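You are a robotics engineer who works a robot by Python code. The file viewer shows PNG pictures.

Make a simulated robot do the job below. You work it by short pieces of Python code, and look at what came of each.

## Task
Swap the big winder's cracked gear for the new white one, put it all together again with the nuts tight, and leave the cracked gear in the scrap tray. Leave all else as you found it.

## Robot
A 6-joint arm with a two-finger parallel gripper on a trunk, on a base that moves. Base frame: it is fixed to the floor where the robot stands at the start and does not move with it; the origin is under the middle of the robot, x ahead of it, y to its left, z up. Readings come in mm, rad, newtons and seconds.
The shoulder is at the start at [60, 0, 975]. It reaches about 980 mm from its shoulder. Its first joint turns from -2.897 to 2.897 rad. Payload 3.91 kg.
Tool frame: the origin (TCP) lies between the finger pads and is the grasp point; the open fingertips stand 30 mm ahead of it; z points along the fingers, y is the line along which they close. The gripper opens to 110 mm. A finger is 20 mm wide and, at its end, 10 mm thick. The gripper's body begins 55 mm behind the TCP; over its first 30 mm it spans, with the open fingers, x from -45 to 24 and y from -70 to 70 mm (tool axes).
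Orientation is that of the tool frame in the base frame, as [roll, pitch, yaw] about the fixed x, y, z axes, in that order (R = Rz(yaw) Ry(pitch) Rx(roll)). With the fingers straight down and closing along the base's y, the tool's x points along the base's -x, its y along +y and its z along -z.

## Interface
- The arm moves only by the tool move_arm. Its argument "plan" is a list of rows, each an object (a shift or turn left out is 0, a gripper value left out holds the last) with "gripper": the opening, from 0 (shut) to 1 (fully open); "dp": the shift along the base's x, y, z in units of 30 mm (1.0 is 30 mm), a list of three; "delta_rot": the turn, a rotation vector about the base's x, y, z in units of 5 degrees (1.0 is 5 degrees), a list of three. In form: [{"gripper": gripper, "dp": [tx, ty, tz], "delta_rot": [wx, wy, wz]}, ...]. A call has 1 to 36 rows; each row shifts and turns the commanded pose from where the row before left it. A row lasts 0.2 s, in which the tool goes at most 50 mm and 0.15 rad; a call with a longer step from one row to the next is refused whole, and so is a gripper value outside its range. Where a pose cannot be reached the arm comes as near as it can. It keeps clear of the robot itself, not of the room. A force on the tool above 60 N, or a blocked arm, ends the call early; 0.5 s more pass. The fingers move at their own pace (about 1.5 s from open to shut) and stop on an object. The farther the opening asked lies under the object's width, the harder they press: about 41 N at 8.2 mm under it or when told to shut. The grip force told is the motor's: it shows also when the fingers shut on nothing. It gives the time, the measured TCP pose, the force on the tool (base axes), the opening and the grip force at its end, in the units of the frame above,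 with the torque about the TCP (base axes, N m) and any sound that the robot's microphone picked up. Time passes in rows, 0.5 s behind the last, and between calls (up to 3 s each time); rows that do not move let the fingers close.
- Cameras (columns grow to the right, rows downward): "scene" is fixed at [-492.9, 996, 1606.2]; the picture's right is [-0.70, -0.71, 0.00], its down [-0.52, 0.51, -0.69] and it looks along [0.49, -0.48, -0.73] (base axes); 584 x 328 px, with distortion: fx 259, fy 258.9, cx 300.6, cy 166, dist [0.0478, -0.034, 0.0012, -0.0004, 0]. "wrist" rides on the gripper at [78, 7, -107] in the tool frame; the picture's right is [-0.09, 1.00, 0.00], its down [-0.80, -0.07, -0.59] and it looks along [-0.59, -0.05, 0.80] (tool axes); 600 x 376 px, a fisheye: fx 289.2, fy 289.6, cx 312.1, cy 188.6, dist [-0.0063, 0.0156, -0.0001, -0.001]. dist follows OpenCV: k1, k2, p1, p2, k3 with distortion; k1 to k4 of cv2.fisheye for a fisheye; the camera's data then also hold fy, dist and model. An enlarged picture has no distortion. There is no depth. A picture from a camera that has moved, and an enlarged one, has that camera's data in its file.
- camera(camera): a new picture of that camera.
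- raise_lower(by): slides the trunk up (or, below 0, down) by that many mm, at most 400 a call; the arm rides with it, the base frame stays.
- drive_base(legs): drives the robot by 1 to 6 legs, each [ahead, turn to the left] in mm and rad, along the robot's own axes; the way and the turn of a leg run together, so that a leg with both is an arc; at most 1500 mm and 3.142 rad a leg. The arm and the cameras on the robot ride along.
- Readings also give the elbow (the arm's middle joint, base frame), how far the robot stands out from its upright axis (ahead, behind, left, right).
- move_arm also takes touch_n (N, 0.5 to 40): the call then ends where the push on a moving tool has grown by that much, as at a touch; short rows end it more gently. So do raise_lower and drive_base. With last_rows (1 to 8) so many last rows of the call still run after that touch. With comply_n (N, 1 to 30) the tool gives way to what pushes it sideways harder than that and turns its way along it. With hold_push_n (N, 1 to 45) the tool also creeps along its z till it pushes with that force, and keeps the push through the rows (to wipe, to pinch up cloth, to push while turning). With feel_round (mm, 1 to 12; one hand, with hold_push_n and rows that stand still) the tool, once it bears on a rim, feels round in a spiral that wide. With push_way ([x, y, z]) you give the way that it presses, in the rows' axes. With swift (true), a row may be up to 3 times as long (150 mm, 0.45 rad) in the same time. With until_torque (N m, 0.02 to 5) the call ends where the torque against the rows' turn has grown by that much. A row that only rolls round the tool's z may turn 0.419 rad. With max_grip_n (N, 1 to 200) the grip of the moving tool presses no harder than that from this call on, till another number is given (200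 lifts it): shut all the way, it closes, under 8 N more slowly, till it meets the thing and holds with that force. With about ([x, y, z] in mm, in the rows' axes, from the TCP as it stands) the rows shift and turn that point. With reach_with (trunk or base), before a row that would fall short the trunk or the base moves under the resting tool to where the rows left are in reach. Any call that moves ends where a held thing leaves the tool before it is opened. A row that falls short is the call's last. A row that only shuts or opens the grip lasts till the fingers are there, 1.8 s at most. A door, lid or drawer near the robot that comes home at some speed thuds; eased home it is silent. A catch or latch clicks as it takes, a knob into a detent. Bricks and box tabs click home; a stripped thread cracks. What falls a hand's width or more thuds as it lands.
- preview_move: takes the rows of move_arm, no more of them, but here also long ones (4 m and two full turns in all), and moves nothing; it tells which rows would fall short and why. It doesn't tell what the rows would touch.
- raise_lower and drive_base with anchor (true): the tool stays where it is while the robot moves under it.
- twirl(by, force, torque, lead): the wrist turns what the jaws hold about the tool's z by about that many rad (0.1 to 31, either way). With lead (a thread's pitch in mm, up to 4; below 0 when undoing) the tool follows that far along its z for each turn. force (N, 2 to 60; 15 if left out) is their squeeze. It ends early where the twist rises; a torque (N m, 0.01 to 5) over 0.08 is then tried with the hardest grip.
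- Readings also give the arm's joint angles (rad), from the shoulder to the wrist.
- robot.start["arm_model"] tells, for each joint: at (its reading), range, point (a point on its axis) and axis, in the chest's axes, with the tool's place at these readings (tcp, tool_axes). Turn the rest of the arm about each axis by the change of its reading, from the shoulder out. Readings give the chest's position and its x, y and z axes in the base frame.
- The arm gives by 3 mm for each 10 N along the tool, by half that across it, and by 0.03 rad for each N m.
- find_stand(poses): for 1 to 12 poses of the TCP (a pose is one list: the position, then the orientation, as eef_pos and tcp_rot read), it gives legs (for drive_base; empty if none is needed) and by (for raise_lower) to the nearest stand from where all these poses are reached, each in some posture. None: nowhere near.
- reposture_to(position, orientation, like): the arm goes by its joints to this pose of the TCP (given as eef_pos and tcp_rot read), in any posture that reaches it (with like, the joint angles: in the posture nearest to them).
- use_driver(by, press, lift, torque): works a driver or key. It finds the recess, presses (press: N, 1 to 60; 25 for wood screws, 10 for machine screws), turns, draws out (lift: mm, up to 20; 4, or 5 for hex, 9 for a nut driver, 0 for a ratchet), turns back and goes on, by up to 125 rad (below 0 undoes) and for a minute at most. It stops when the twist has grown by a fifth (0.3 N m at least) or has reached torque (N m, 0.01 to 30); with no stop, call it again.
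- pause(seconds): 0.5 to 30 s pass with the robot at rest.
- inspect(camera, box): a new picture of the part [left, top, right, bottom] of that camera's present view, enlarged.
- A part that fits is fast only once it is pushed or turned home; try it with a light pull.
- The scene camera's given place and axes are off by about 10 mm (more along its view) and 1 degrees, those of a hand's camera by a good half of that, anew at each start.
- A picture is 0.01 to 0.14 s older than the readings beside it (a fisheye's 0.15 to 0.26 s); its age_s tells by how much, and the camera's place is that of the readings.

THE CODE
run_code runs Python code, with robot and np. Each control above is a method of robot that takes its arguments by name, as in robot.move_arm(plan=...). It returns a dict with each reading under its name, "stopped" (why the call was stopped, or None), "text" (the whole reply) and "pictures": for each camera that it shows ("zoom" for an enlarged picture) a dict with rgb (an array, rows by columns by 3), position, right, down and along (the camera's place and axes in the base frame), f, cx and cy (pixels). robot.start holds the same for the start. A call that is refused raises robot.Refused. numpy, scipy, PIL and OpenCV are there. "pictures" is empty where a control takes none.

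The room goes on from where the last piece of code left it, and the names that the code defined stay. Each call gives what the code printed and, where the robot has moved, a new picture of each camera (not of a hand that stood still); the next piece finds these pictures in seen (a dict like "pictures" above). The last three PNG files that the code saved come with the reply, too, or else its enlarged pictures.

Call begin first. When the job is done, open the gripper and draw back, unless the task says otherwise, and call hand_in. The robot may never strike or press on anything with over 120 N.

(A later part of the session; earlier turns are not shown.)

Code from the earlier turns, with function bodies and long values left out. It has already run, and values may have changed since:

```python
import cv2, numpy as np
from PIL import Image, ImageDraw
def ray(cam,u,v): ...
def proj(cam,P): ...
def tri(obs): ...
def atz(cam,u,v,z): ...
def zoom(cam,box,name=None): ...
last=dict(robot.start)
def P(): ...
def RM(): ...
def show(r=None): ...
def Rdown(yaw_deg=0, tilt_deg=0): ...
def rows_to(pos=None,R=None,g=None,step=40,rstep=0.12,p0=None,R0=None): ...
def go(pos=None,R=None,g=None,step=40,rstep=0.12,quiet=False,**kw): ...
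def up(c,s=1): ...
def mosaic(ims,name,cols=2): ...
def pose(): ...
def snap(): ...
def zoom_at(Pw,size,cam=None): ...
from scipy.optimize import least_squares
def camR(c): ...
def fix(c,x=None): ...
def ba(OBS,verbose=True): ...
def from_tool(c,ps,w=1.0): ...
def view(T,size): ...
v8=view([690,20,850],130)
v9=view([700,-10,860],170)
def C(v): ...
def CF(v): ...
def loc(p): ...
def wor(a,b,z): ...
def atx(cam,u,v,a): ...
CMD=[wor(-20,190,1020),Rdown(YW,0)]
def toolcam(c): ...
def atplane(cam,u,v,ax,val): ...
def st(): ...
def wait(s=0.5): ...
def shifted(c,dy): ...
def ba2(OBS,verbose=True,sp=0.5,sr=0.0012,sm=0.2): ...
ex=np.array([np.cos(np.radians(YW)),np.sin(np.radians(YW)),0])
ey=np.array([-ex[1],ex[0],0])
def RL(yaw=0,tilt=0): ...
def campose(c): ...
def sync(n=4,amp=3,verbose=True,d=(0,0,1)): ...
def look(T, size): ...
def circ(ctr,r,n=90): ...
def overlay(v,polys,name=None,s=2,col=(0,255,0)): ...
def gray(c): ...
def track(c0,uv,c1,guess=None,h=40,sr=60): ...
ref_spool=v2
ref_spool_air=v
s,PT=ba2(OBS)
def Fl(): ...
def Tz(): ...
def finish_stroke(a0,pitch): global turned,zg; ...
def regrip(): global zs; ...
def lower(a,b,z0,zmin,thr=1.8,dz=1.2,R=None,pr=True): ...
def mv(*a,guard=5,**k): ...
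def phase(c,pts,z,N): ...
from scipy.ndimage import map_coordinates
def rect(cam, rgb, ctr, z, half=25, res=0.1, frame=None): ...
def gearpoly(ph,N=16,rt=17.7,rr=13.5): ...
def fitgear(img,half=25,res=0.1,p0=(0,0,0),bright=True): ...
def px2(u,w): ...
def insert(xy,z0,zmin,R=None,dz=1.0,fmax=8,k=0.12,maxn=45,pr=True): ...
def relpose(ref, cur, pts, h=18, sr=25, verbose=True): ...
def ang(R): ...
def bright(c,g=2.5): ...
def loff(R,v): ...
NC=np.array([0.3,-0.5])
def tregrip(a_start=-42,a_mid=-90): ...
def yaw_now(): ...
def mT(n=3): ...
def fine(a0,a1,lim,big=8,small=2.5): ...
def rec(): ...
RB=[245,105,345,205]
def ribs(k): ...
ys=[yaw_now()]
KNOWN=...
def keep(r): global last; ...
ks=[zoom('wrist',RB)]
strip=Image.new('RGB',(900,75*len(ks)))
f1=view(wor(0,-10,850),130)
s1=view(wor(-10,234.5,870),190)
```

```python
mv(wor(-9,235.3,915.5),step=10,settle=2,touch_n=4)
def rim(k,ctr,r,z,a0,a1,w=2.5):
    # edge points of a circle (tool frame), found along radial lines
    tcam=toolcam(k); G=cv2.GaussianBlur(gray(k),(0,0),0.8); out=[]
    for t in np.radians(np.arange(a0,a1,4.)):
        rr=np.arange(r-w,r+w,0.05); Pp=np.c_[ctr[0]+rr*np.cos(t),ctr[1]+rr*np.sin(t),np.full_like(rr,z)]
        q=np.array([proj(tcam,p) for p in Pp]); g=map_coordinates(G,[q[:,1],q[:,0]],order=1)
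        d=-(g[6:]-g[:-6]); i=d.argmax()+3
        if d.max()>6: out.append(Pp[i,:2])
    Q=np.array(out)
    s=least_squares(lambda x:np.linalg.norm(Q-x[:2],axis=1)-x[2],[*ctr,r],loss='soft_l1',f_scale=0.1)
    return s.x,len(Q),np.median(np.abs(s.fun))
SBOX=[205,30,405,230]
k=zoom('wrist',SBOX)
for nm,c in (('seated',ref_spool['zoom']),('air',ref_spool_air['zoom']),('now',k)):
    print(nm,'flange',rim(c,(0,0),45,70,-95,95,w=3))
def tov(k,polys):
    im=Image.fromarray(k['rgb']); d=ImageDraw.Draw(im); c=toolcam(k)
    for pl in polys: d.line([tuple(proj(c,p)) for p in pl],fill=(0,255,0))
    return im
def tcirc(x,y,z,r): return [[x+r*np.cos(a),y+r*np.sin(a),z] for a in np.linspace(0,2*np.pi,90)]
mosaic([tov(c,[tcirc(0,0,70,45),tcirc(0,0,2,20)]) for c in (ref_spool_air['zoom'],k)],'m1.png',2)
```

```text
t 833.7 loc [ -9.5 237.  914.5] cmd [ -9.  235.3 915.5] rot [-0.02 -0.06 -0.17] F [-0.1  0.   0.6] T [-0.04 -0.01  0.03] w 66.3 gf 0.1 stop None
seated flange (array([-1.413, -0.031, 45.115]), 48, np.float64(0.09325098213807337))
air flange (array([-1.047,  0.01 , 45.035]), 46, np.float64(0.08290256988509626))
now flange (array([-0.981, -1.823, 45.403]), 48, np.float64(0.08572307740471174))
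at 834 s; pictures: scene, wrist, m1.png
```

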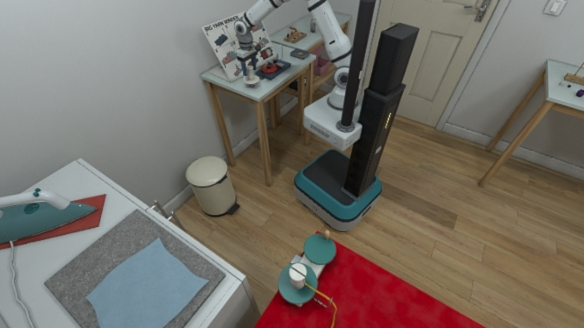

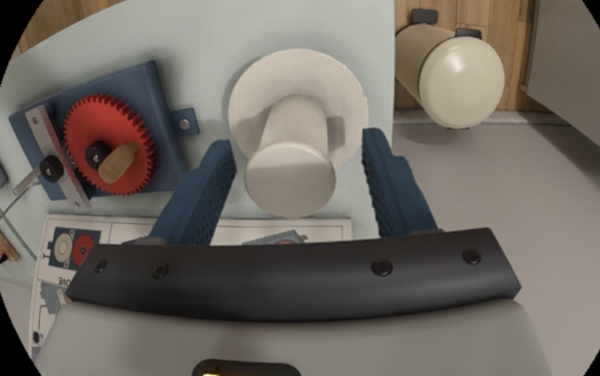

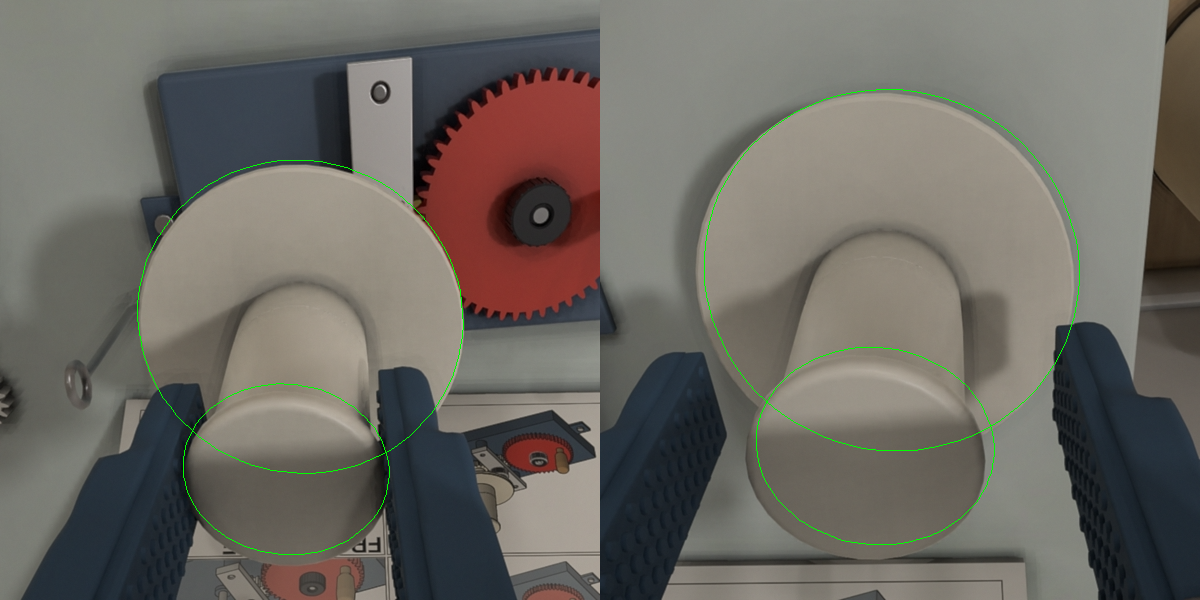

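```python
for i in range(5):
    x_,n_,e_=rim(zoom('wrist',SBOX),(0,0),45,70,-95,95,w=3); print(x_)
    if abs(x_[1])<0.35 and abs(x_[0]+0.5)<1.2: break
    mv(CMD[0]+0.8*x_[1]*ey-0.5*(x_[0]+0.5)*ex+np.array([0,0,0.5*(x_[2]-45.05)*3.9]),settle=2)
mv(g=0,settle=3,max_grip_n=200); wait()
print('gripped',rim(zoom('wrist',SBOX),(0,0),45,70,-95,95,w=3))
mv(CMD[0]+[0,0,20],step=5,settle=1)
mv(wor(-10,234,1030),step=15,settle=2)
k=zoom('wrist',SBOX); print('air',rim(k,(0,0),45,70,-95,95,w=3))
tov(k,[tcirc(0,0,70,45),tcirc(0,0,2,20)]).save('m1.png')
```

```text
[-0.925 -1.818 45.356]
t 834.4 loc [ -8.8 235.3 915.3] cmd [ -8.8 233.8 916.1] rot [-0.02 -0.06 -0.17] F [-0.4  0.7  0. ] T [ 0.    0.01 -0.01] w 66.3 gf 0.1 stop None
[-0.689 -0.253 45.086]
t 836.0 loc [ -8.5 235.4 915.7] cmd [ -8.8 233.8 916.1] rot [-0.02 -0.06 -0.06] F [0.4 0.3 0.5] T [-0.02  0.    0.02] w 37.7 gf 41.0 stop None
t 836.5 loc [ -8.5 235.4 915.7] cmd [ -8.8 233.8 916.1] rot [-0.02 -0.06 -0.06] F [-0.2 -0.1  1.5] T [ 0.02 -0.01 -0.02] w 37.7 gf 40.8 stop None
gripped (array([-0.337, -0.319, 45.011]), 48, np.float64(0.0930278398479416))
t 837.6 loc [ -9.2 235.  937.3] cmd [ -8.8 233.8 936.1] rot [-0.02 -0.06 -0.06] F [-0.4 -0.6 -0.5] T [-0.01  0.01  0.01] w 37.7 gf 41.1 stop None
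t 839.5 loc [  -9.2  235.9 1030.6] cmd [ -10.  234. 1030.] rot [-0.02 -0.06 -0.06] F [ 0.7 -0.8 -0.3] T [ 0.04 -0.02 -0.01] w 37.7 gf 41.0 stop None
air (array([-1.047, -0.339, 45.297]), 48, np.float64(0.048959221786518015))
at 840 s; pictures: scene, wrist, m1.png
```

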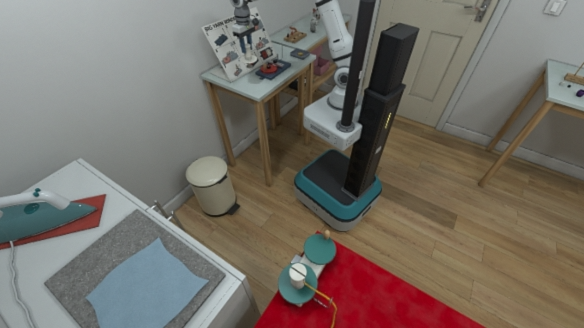

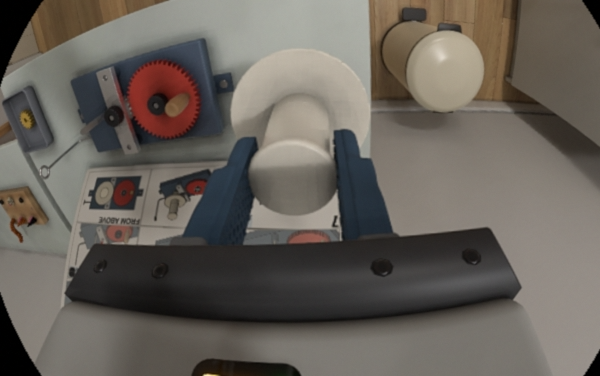

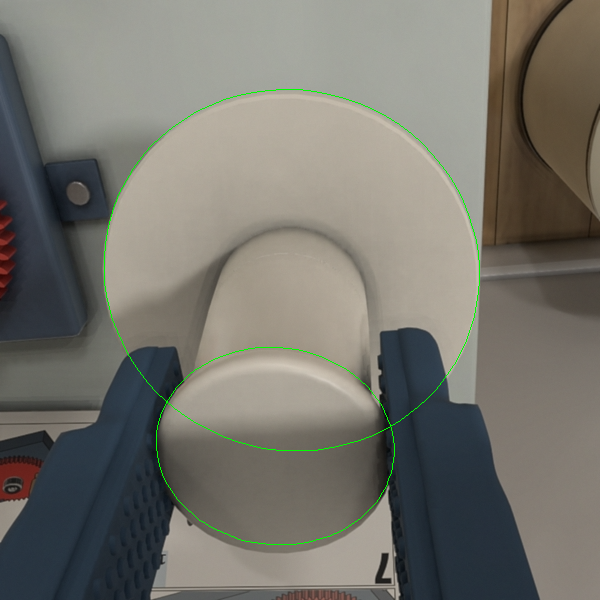

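```python
mv(wor(-0.5,-30.3,1030),step=20,settle=1)
sync(5); mv(wor(-0.5,-30.3,1008),RL(0),step=6,settle=2,touch_n=4)
s2=view(wor(0,5,900),230)
overlay(s2,[[PT[k_]] for k_ in 'ABE'],'m1.png')
print(rim(zoom('wrist',SBOX),(0,0),45,70,-95,95,w=3))
sc_=zoom('scene',[262,38,292,68]); Image.fromarray(sc_['rgb']).save('m2.png')
```

```text
t 842.8 loc [   0.4  -28.4 1029.7] cmd [  -0.5  -30.3 1030. ] rot [-0.02 -0.06 -0.06] F [ 0.4 -0.2 -1.1] T [ 0.02 -0.01 -0.02] w 37.7 gf 41.7 stop None
sync off [ 0.94  2.28 -0.86] sd [0.73 0.87 0.85] eef-cam [-0.23 -0.83  0.88] rot [ 0.03 -0.06 -0.11] [0.05 0.03 0.06]
t 847.6 loc [  -1.1  -30.5 1008.7] cmd [  -0.5  -30.3 1008. ] rot [0.03 0.   0.35] F [-0.1  0.3 -1. ] T [-0.04  0.01  0.01] w 37.7 gf 41.2 stop None
(array([-0.36 , -0.308, 45.038]), 46, np.float64(0.10159918470561635))
at 848 s; pictures: scene, wrist, m1.png, m2.png
```

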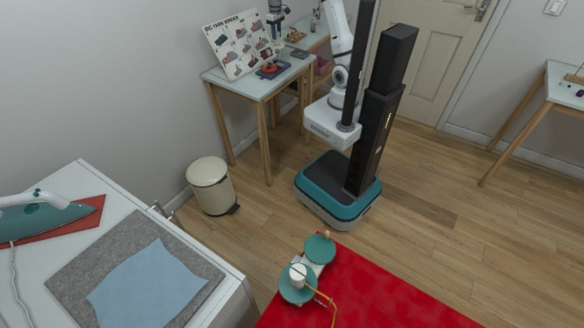

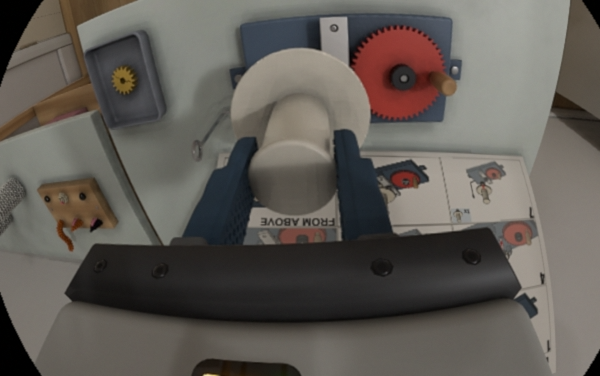

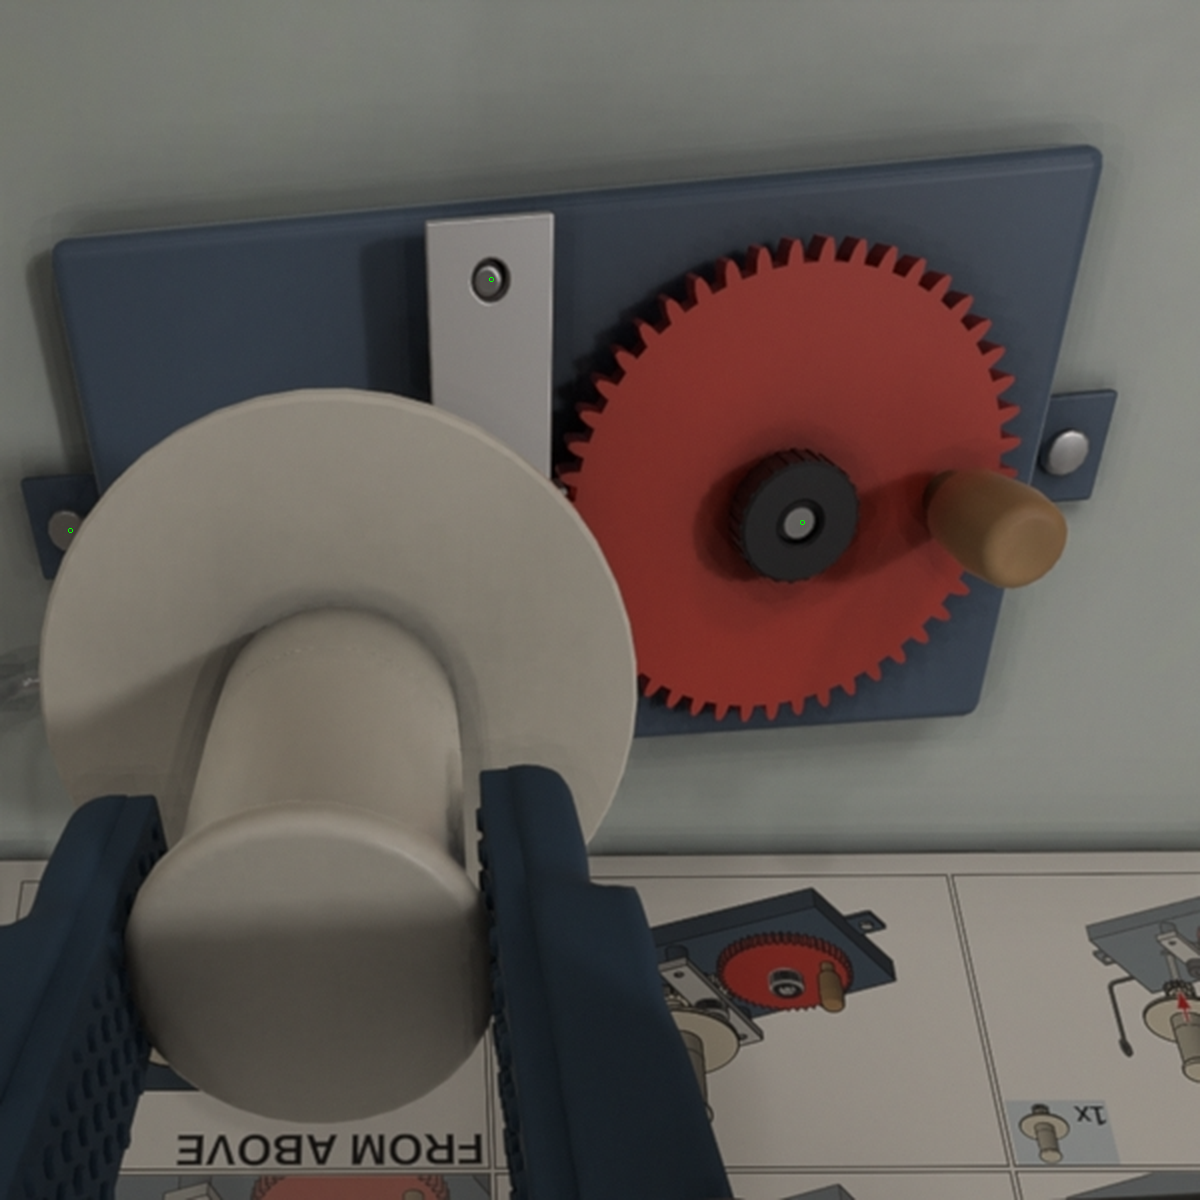

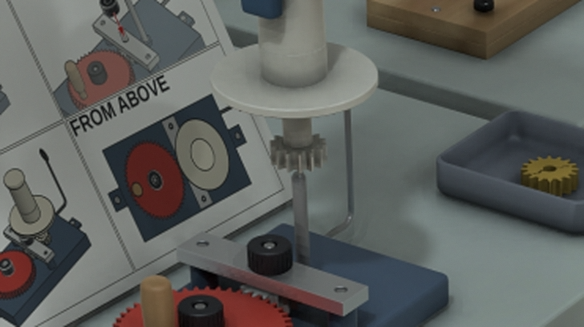

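```python
c=C(s2); pB=loc(atz(c,*px2(487,280),844.4)); pA=loc(atz(c,*px2(798,524),848.1)); print(pB,pA)
Sx=((pB[:2]+[47.9,-29.9])+(pA[:2]+[-0.1,-93.8]))/2
pm,Rm=campose(s2['c']); foot=loc(pm+Rm@np.array([-0.5,-0.35,115])); print('spindle',Sx,'foot',foot,'tcp',loc(pm))
ST=loc(pm)[:2]+Sx-foot[:2]; print(ST)
ST,zc=insert(ST,1005,985,dz=1.2,fmax=3,k=0.25)
print(rim(zoom('wrist',SBOX),(0,0),45,70,-95,95,w=3))
sc_=zoom('scene',[262,38,292,68]); Image.fromarray(sc_['rgb']).save('m2.png')
```

```text
[-47.891  -0.868 844.4  ] [  0.46  62.95 848.1 ]
spindle [  0.185 -30.809] foot [ -0.404 -30.285 892.835] tcp [  -0.96   -29.955 1007.834]
[ -0.372 -30.479]
1003.8 [ -0.37 -30.48] [  -0.2  -30.3 1004.1] [-0.2  0.  -0.9] [0.0, -0.03, -0.02] 
1002.6 [ -0.37 -30.48] [   0.2  -31.  1002.6] [-0.6  0.5  0.5] [-0.02, 0.01, -0.01] 
1001.4 [ -0.37 -30.48] [  -0.7  -30.  1000.8] [ 0.7  0.6 -0.7] [0.0, -0.02, -0.01] 
1000.2 [ -0.37 -30.48] [  -0.4  -30.1 1000.3] [-0.5  0.6 -1. ] [0.01, 0.0, 0.02] 
999.0 [ -0.37 -30.48] [ -1.5 -29.7 998.8] [-0.2  0.6 -0.9] [-0.01, -0.02, 0.01] 
997.8 [ -0.37 -30.48] [ -1.3 -29.8 998.4] [ 0.6 -0.4  0. ] [0.01, 0.01, 0.0] 
996.6 [ -0.37 -30.48] [ -0.4 -30.5 997.9] [-0.1 -0.7 -0.6] [-0.02, -0.03, -0.04] 
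995.4 [ -0.37 -30.48] [ -0.4 -30.2 996. ] [ 1.2 -0.2 -0.3] [-0.04, -0.09, 0.01] 
994.2 [ -0.08 -30.48] [  0.2 -29.3 994.2] [ 1.5 -0.7 -0.6] [0.01, -0.06, -0.03] 
993.0 [  0.29 -30.48] [  0.  -31.5 993.7] [ 0.7  0.7 -0.4] [0.05, -0.05, -0.02] 
991.8 [  0.29 -30.48] [ -0.5 -31.8 993.4] [ 0.8  1.4 -0.1] [0.13, -0.08, 0.0] 
990.6 [  0.29 -30.14] [ -0.1 -30.  991.6] [0.5 0.3 0.3] [0.06, -0.03, 0.03] 
989.4 [  0.29 -30.14] [ -0.1 -29.8 990.1] [ 0.   0.2 -1. ] [-0.01, -0.05, 0.0] 
988.2 [  0.29 -30.14] [ -0.3 -29.5 988.7] [0.2 0.4 0.1] [0.07, -0.11, 0.0] 
987.0 [  0.29 -30.14] [  0.8 -30.  985.7] [ 0.4  0.6 -1.3] [0.06, -0.06, 0.02] 
985.8 [  0.29 -30.14] [ -0.2 -30.5 985.4] [-0.2 -0.5  0.2] [0.02, 0.05, -0.01] 
984.6 [  0.29 -30.14] [  0.  -30.6 985. ] [ 0.   0.  -1.1] [0.04, -0.01, -0.03] 
(array([-0.702, -0.301, 45.051]), 48, np.float64(0.10863494912178595))
at 863 s; pictures: scene, wrist, m2.png
```

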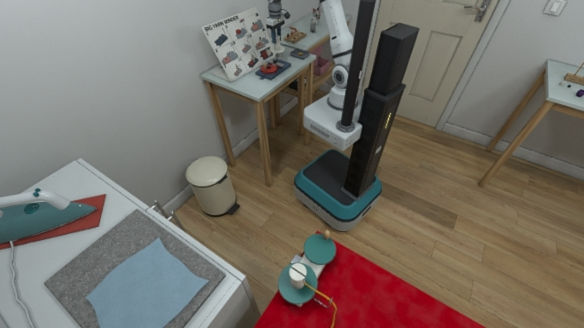

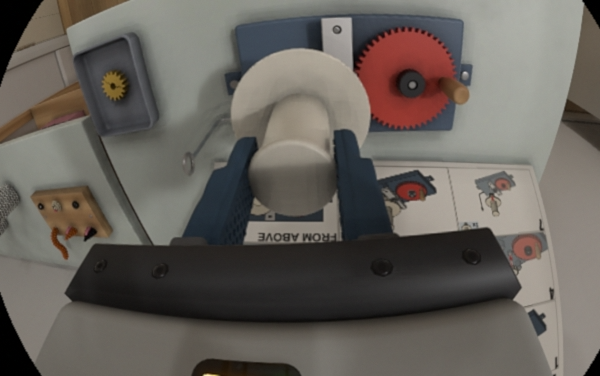

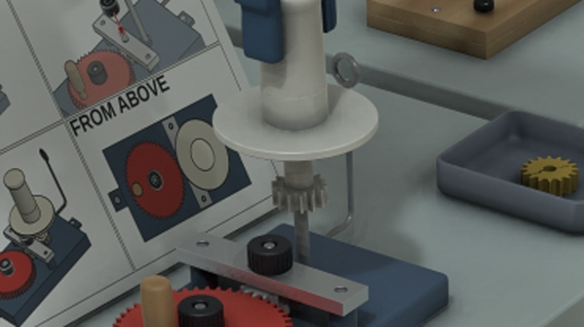

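```python
ST,zc=insert(ST,zc,956,dz=3,fmax=3,k=0.2)
ST,zc=insert(ST,zc,936,dz=1.2,fmax=3.5,k=0.2)
print(rim(zoom('wrist',SBOX),(0,0),45,70,-95,95,w=3))
sc_=zoom('scene',[262,42,292,72]); Image.fromarray(sc_['rgb']).save('m2.png')
```

```text
981.6 [  0.29 -30.14] [  1.6 -29.5 980.5] [-0.5  0.3 -0.9] [-0.01, 0.02, 0.03] 
978.6 [  0.29 -30.14] [  0.5 -29.6 979.8] [-0.4  0.6 -1.6] [0.01, 0.05, 0.0] 
975.6 [  0.29 -30.14] [  0.7 -31.4 976.1] [ 0.2  0.4 -1.4] [0.06, -0.01, 0.01] 
972.6 [  0.29 -30.14] [  0.6 -30.1 973.6] [ 0.2 -0.6 -0.1] [0.02, 0.02, 0.03] 
969.6 [  0.29 -30.14] [  0.7 -30.7 969.5] [0.2 0.1 0.2] [0.04, 0.06, 0.0] 
966.6 [  0.29 -30.14] [  0.9 -31.3 968.4] [ 0.4  0.1 -1.7] [0.1, -0.02, -0.04] 
963.6 [  0.29 -30.14] [  1.1 -31.  964.9] [ 0.5  0.1 -0.1] [0.02, 0.0, 0.03] 
960.6 [  0.29 -30.14] [ -0.2 -30.5 961.1] [-0.3 -1.  -0.2] [-0.04, 0.03, 0.0] 
957.6 [  0.29 -30.33] [  0.7 -30.  957.7] [-0.3  0.3 -0.4] [0.02, 0.05, 0.02] 
954.6 [  0.29 -30.33] [ -1.  -31.  955.5] [-0.2  1.4 -0.5] [0.09, -0.01, 0.03] 
953.4 [  0.29 -30.05] [ -0.8 -30.8 955. ] [-0.1  0.7 -0.4] [0.03, 0.01, -0.01] 
952.2 [  0.29 -30.05] [ -0.5 -31.3 952.8] [ 0.2  0.3 -1.2] [0.01, 0.02, 0.03] 
951.0 [  0.29 -30.05] [  0.7 -30.6 952.5] [-0.8 -0.9 -0.2] [-0.01, -0.01, 0.02] 
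949.8 [  0.29 -30.22] [ -0.1 -31.1 950.6] [ 0.1  0.3 -0.7] [-0.01, 0.02, 0.02] 
948.6 [  0.29 -30.22] [  0.5 -30.9 949.3] [-0.6 -0.2 -1.2] [-0.04, 0.03, -0.01] 
947.4 [  0.29 -30.22] [ -0.  -31.3 948.9] [ 0.5  0.5 -0.5] [0.07, -0.02, -0.01] 
946.2 [  0.29 -30.22] [ -0.7 -29.9 947.2] [ 1.6  0.9 -2. ] [0.05, -0.07, 0.01] 
945.0 [  0.62 -30.05] [ -0.1 -29.3 944.8] [-0.2  0.2 -0.4] [0.04, -0.01, 0.02] 
943.8 [  0.62 -30.05] [ -0.1 -29.4 944.8] [ 0.   0.  -1.1] [-0.03, -0.02, 0.0] 
942.6 [  0.62 -30.05] [  1.1 -30.1 944.6] [-1.   0.3 -1.2] [0.0, -0.02, 0.0] 
941.4 [  0.42 -30.05] [  0.  -30.5 942.7] [ 0.8 -0.7 -0.3] [0.0, -0.06, 0.0] 
940.2 [  0.42 -30.05] [  0.6 -31.4 940.7] [-1.2  0.2 -0.7] [-0.01, 0.02, 0.0] 
939.0 [  0.19 -30.05] [  0.7 -29.8 940. ] [ 1.5  0.1 -0.7] [0.05, -0.08, 0.02] 
937.8 [  0.48 -30.05] [  0.9 -29.7 939.9] [-0.1  0.3  2.4] [0.01, 0.03, 0.01] 
936.6 [  0.48 -30.05] [  0.9 -29.7 939.9] [ 0.8 -0.3  5. ] [0.04, 0.02, 0.0] 
936.6 [  0.48 -30.05] [  0.9 -29.7 939.9] [0.2 0.6 5.5] [0.04, 0.0, 0.02] 
936.6 [  0.48 -30.05] [  0.9 -29.7 939.9] [-0.6  0.3  4.9] [0.05, 0.05, -0.03] 
(array([-0.749, -0.302, 45.097]), 48, np.float64(0.10949631055751397))
at 888 s; pictures: scene, wrist, m2.png
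```

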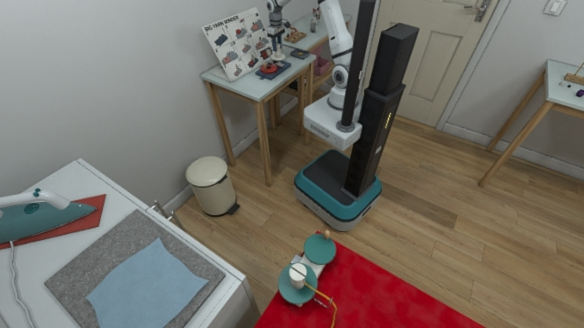

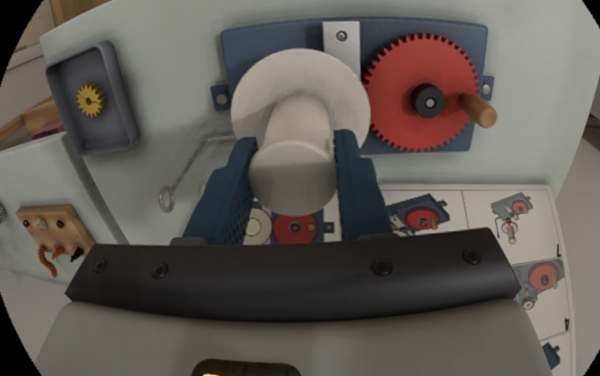

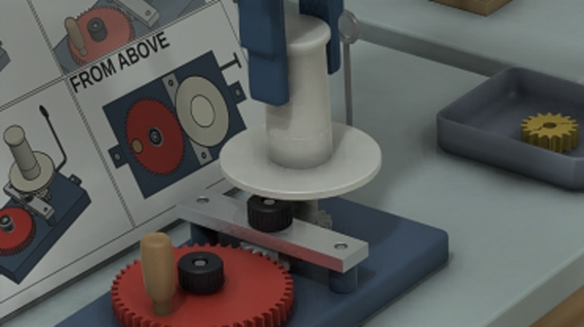

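```python
mv(wor(*ST,939.3),settle=2)
d0=view(wor(0,64,850),200)
for a in (-10,-20,-30,-40):
    mv(None,RL(a),rstep=0.06,settle=2,until_torque=0.15)
    if last['stopped']: break
d1=view(wor(0,64,850),200)
for a in (-20,0):
    mv(None,RL(a),rstep=0.06,settle=2,until_torque=0.15)
    if last['stopped']: break
d2=view(wor(0,64,850),200)
mosaic([Image.fromarray(rect(C(x),x['zoom']['rgb'],(0,64),836,half=60,res=0.2)) for x in (d0,d1,d2)],'m1.png',3)
```

```text
t 888.4 loc [  1.  -29.7 939.9] cmd [  0.5 -30.  939.3] rot [-0.26  0.23  0.4 ] F [-0.3  0.5  0.9] T [-0.04  0.04  0.  ] w 37.7 gf 40.7 stop None
t 890.0 loc [  1.  -30.1 940.5] cmd [  0.5 -30.  939.3] rot [-0.02  0.12 -9.68] F [ 1.1  1.6 -0.7] T [ 0.06 -0.06  0.02] w 37.7 gf 40.5 stop None
t 891.1 loc [  0.6 -31.  941.2] cmd [  0.5 -30.  939.3] rot [  0.02   0.29 -19.6 ] F [-0.8 -0.7 -0.3] T [-0.02  0.    0.01] w 37.7 gf 41.1 stop None
t 892.6 loc [  0.2 -31.1 939.9] cmd [  0.5 -30.  939.3] rot [ -0.1    0.21 -29.97] F [-0.2  0.2  0.8] T [-0.03 -0.03 -0.02] w 37.7 gf 41.3 stop None
t 893.7 loc [  0.5 -31.2 939.9] cmd [  0.5 -30.  939.3] rot [ -0.06   0.46 -39.83] F [-0.4  1.1  1.3] T [-0.01  0.    0.01] w 37.7 gf 40.7 stop None
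t 895.9 loc [  0.5 -30.9 939.9] cmd [  0.5 -30.  939.3] rot [ -0.34   0.24 -19.89] F [ 0.9 -2.5  0.3] T [-0.08 -0.03 -0.02] w 37.7 gf 41.0 stop None
t 897.6 loc [  0.1 -31.2 939.9] cmd [  0.5 -30.  939.3] rot [-0.15  0.06  0.4 ] F [ 0.5 -0.1  0.4] T [0.02 0.01 0.01] w 37.7 gf 41.4 stop None
at 898 s; pictures: scene, wrist, m1.png
```

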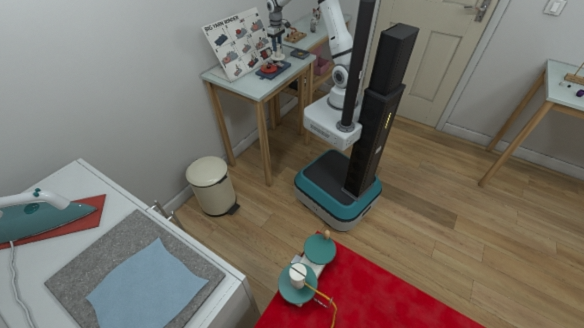

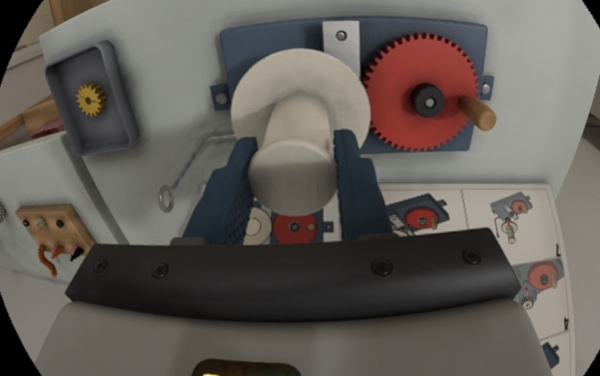

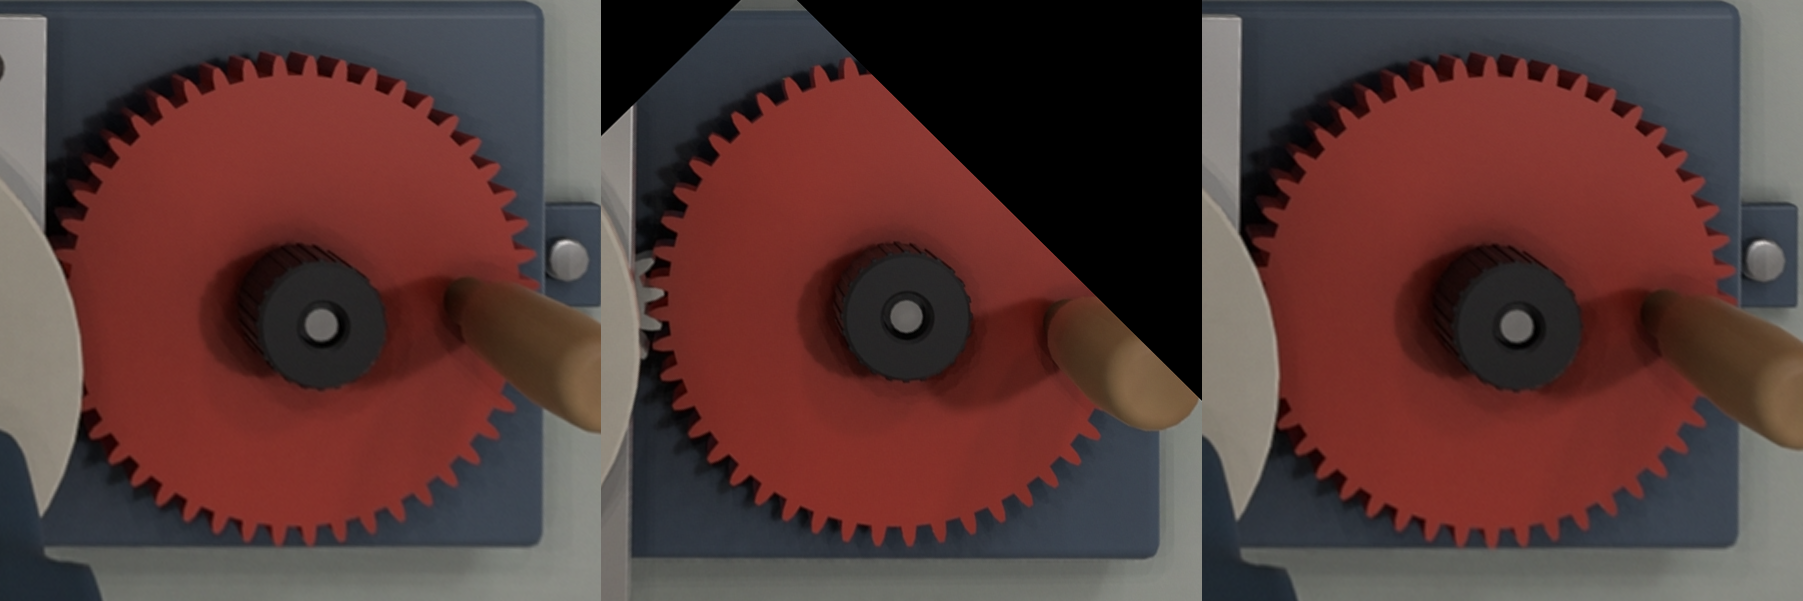

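```python
mv(g=0.45,settle=2); mv(g=0.7,settle=3)
mv(wor(0,-30,1030),step=12,settle=1,touch_n=5)
mv([640,-30,1060],g=1,settle=1)
r=keep(robot.drive_base(legs=[[-110,0]])); CMD[0],CMD[1]=P().copy(),RM().copy(); st()
mv([560,-20,1040],Rdown(12,20),settle=1)
mv([550,-25,930],Rdown(12,45),settle=2)
e1=view([690,20,850],130)
mv([560,-25,862],Rdown(12,55),settle=2)
e2=view([700,-10,860],170)
mosaic([bright(x['zoom'],1.4) for x in (v8,e1,v9,e2)],'m1.png',2)
```

```text
t 899.3 loc [ -0.6 -30.3 939.6] cmd [  0.5 -30.  939.3] rot [-0.15  0.06  0.4 ] F [-0.3  0.2 -0.7] T [-0.   -0.01  0.  ] w 49.8 gf 0.0 stop None
t 900.7 loc [ -0.4 -30.4 939.3] cmd [  0.5 -30.  939.3] rot [-0.15  0.06  0.4 ] F [-0.4  0.1  0.7] T [ 0.01 -0.02  0.  ] w 76.4 gf 0.0 stop None
t 905.0 loc [  -2.1  -30.4 1030. ] cmd [   0.  -30. 1030.] rot [-0.15  0.06  0.4 ] F [-0.6 -0.2  0.5] T [-0.04  0.02  0.02] w 76.4 gf 0.0 stop None
t 906.0 loc [ -63.6  -17.7 1059.7] cmd [ -65.   -17.3 1060. ] rot [-0.15  0.06  0.4 ] F [ 0.1 -0.9  0. ] T [-0.02  0.01  0.  ] w 109.5 gf 0.1 stop None
t 907.4 loc [-174.6    6.7 1059.6] cmd [-174.6    6.7 1059.6] rot [-0.26  0.06  0.4 ] F [-0.5  0.2 -0.8] T [ 0.02 -0.01 -0.03] w 109.5 gf 0.2 stop None
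t 908.8 loc [-139.7   10.5 1040.3] cmd [-141.2    9.  1040. ] rot [  0.12 -20.05   0.19] F [-0.1 -0.1 -0.4] T [ 0.02  0.03 -0.02] w 109.5 gf 0.0 stop None
t 910.6 loc [-151.7    8.8  927.4] cmd [-152.     6.2  930. ] rot [  0.11 -45.09   0.09] F [-0.7  0.1 -0.4] T [-0.03  0.01 -0.01] w 109.5 gf 0.0 stop None
t 912.1 loc [-142.3    5.4  860.9] cmd [-142.2    4.1  862. ] rot [  0.09 -55.18   0.43] F [0.9 0.4 0. ] T [ 0.02 -0.01 -0.01] w 109.5 gf 0.1 stop None
at 913 s; pictures: scene, wrist, m1.png
```

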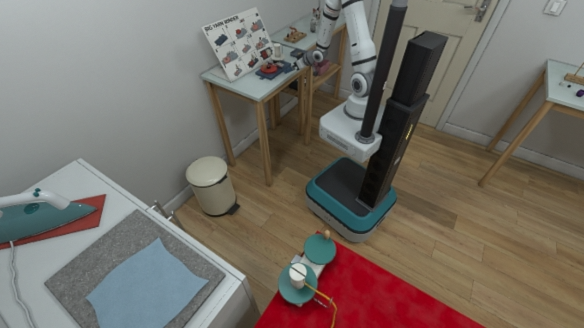

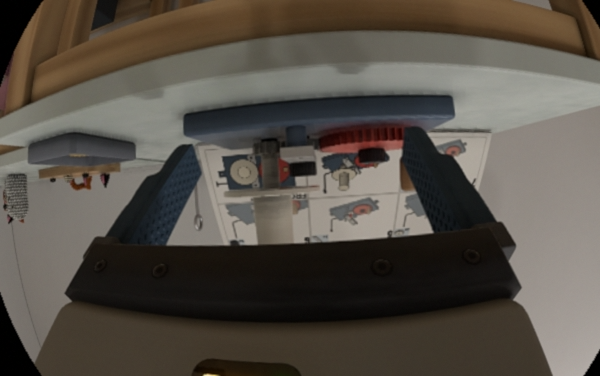

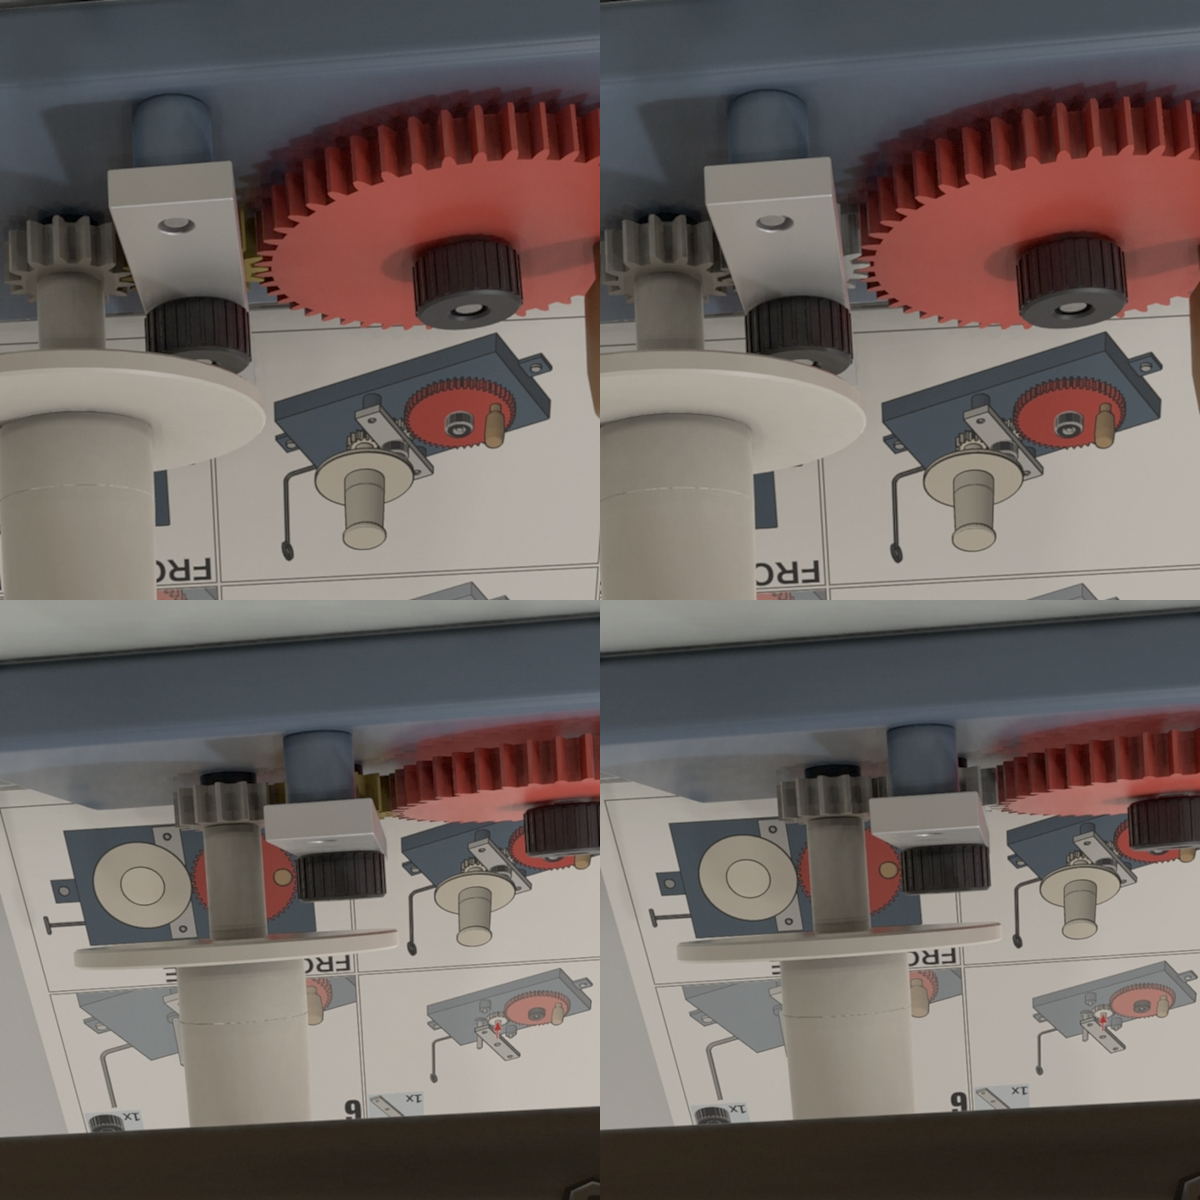

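```python
mv([530,-25,960],Rdown(12,40),settle=1)
mv([500,-25,1060],Rdown(12,10),settle=1)
mv([480,-10,1160],Rdown(0,0),g=1,settle=2)
zoom('scene',[240,30,320,85])
zoom('scene',[195,0,345,100])
```

```text
t 914.2 loc [-170.1   12.2  960.8] cmd [-171.5   10.3  960. ] rot [  0.02 -40.05   0.53] F [ 0.4  0.1 -0.4] T [-0.01  0.01  0.01] w 109.5 gf 0.0 stop None
t 916.0 loc [-201.    16.7 1060.7] cmd [-200.9   16.6 1060. ] rot [-0.04 -9.91 -0.06] F [ 0.1 -0.4  0. ] T [ 0.01  0.01 -0.01] w 109.5 gf 0.0 stop None
t 917.4 loc [-216.7   35.4 1160.2] cmd [-217.4   35.4 1160. ] rot [  0.14  -0.07 -11.8 ] F [-0.4  0.2 -0.2] T [0.02 0.01 0.  ] w 109.5 gf 0.0 stop None
at 917 s; pictures: scene, wrist, 1140_zoom.png, 1141_zoom.png
```

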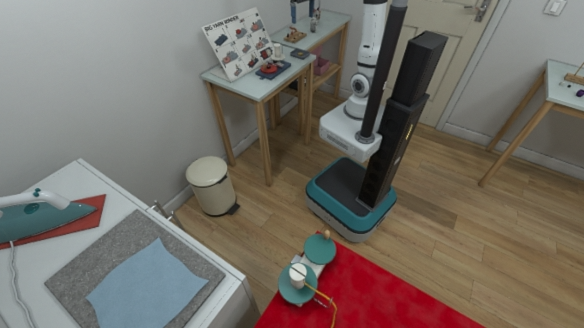

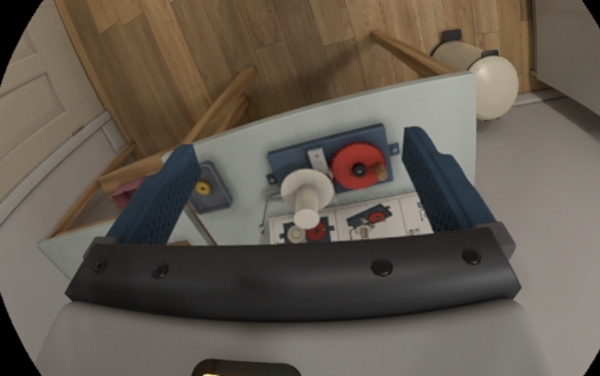

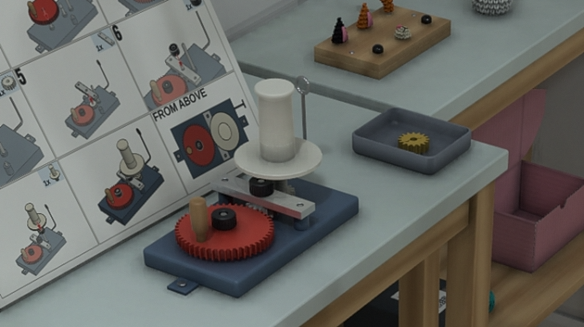

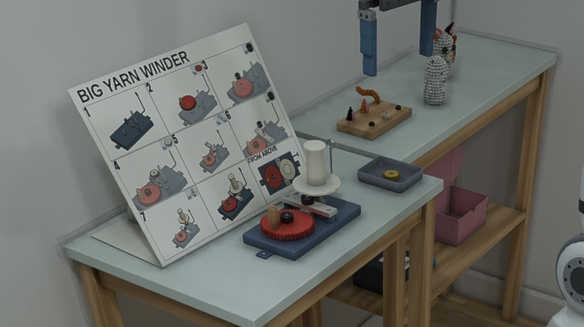

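Request:
hand_in()

```text
Handed in.
```

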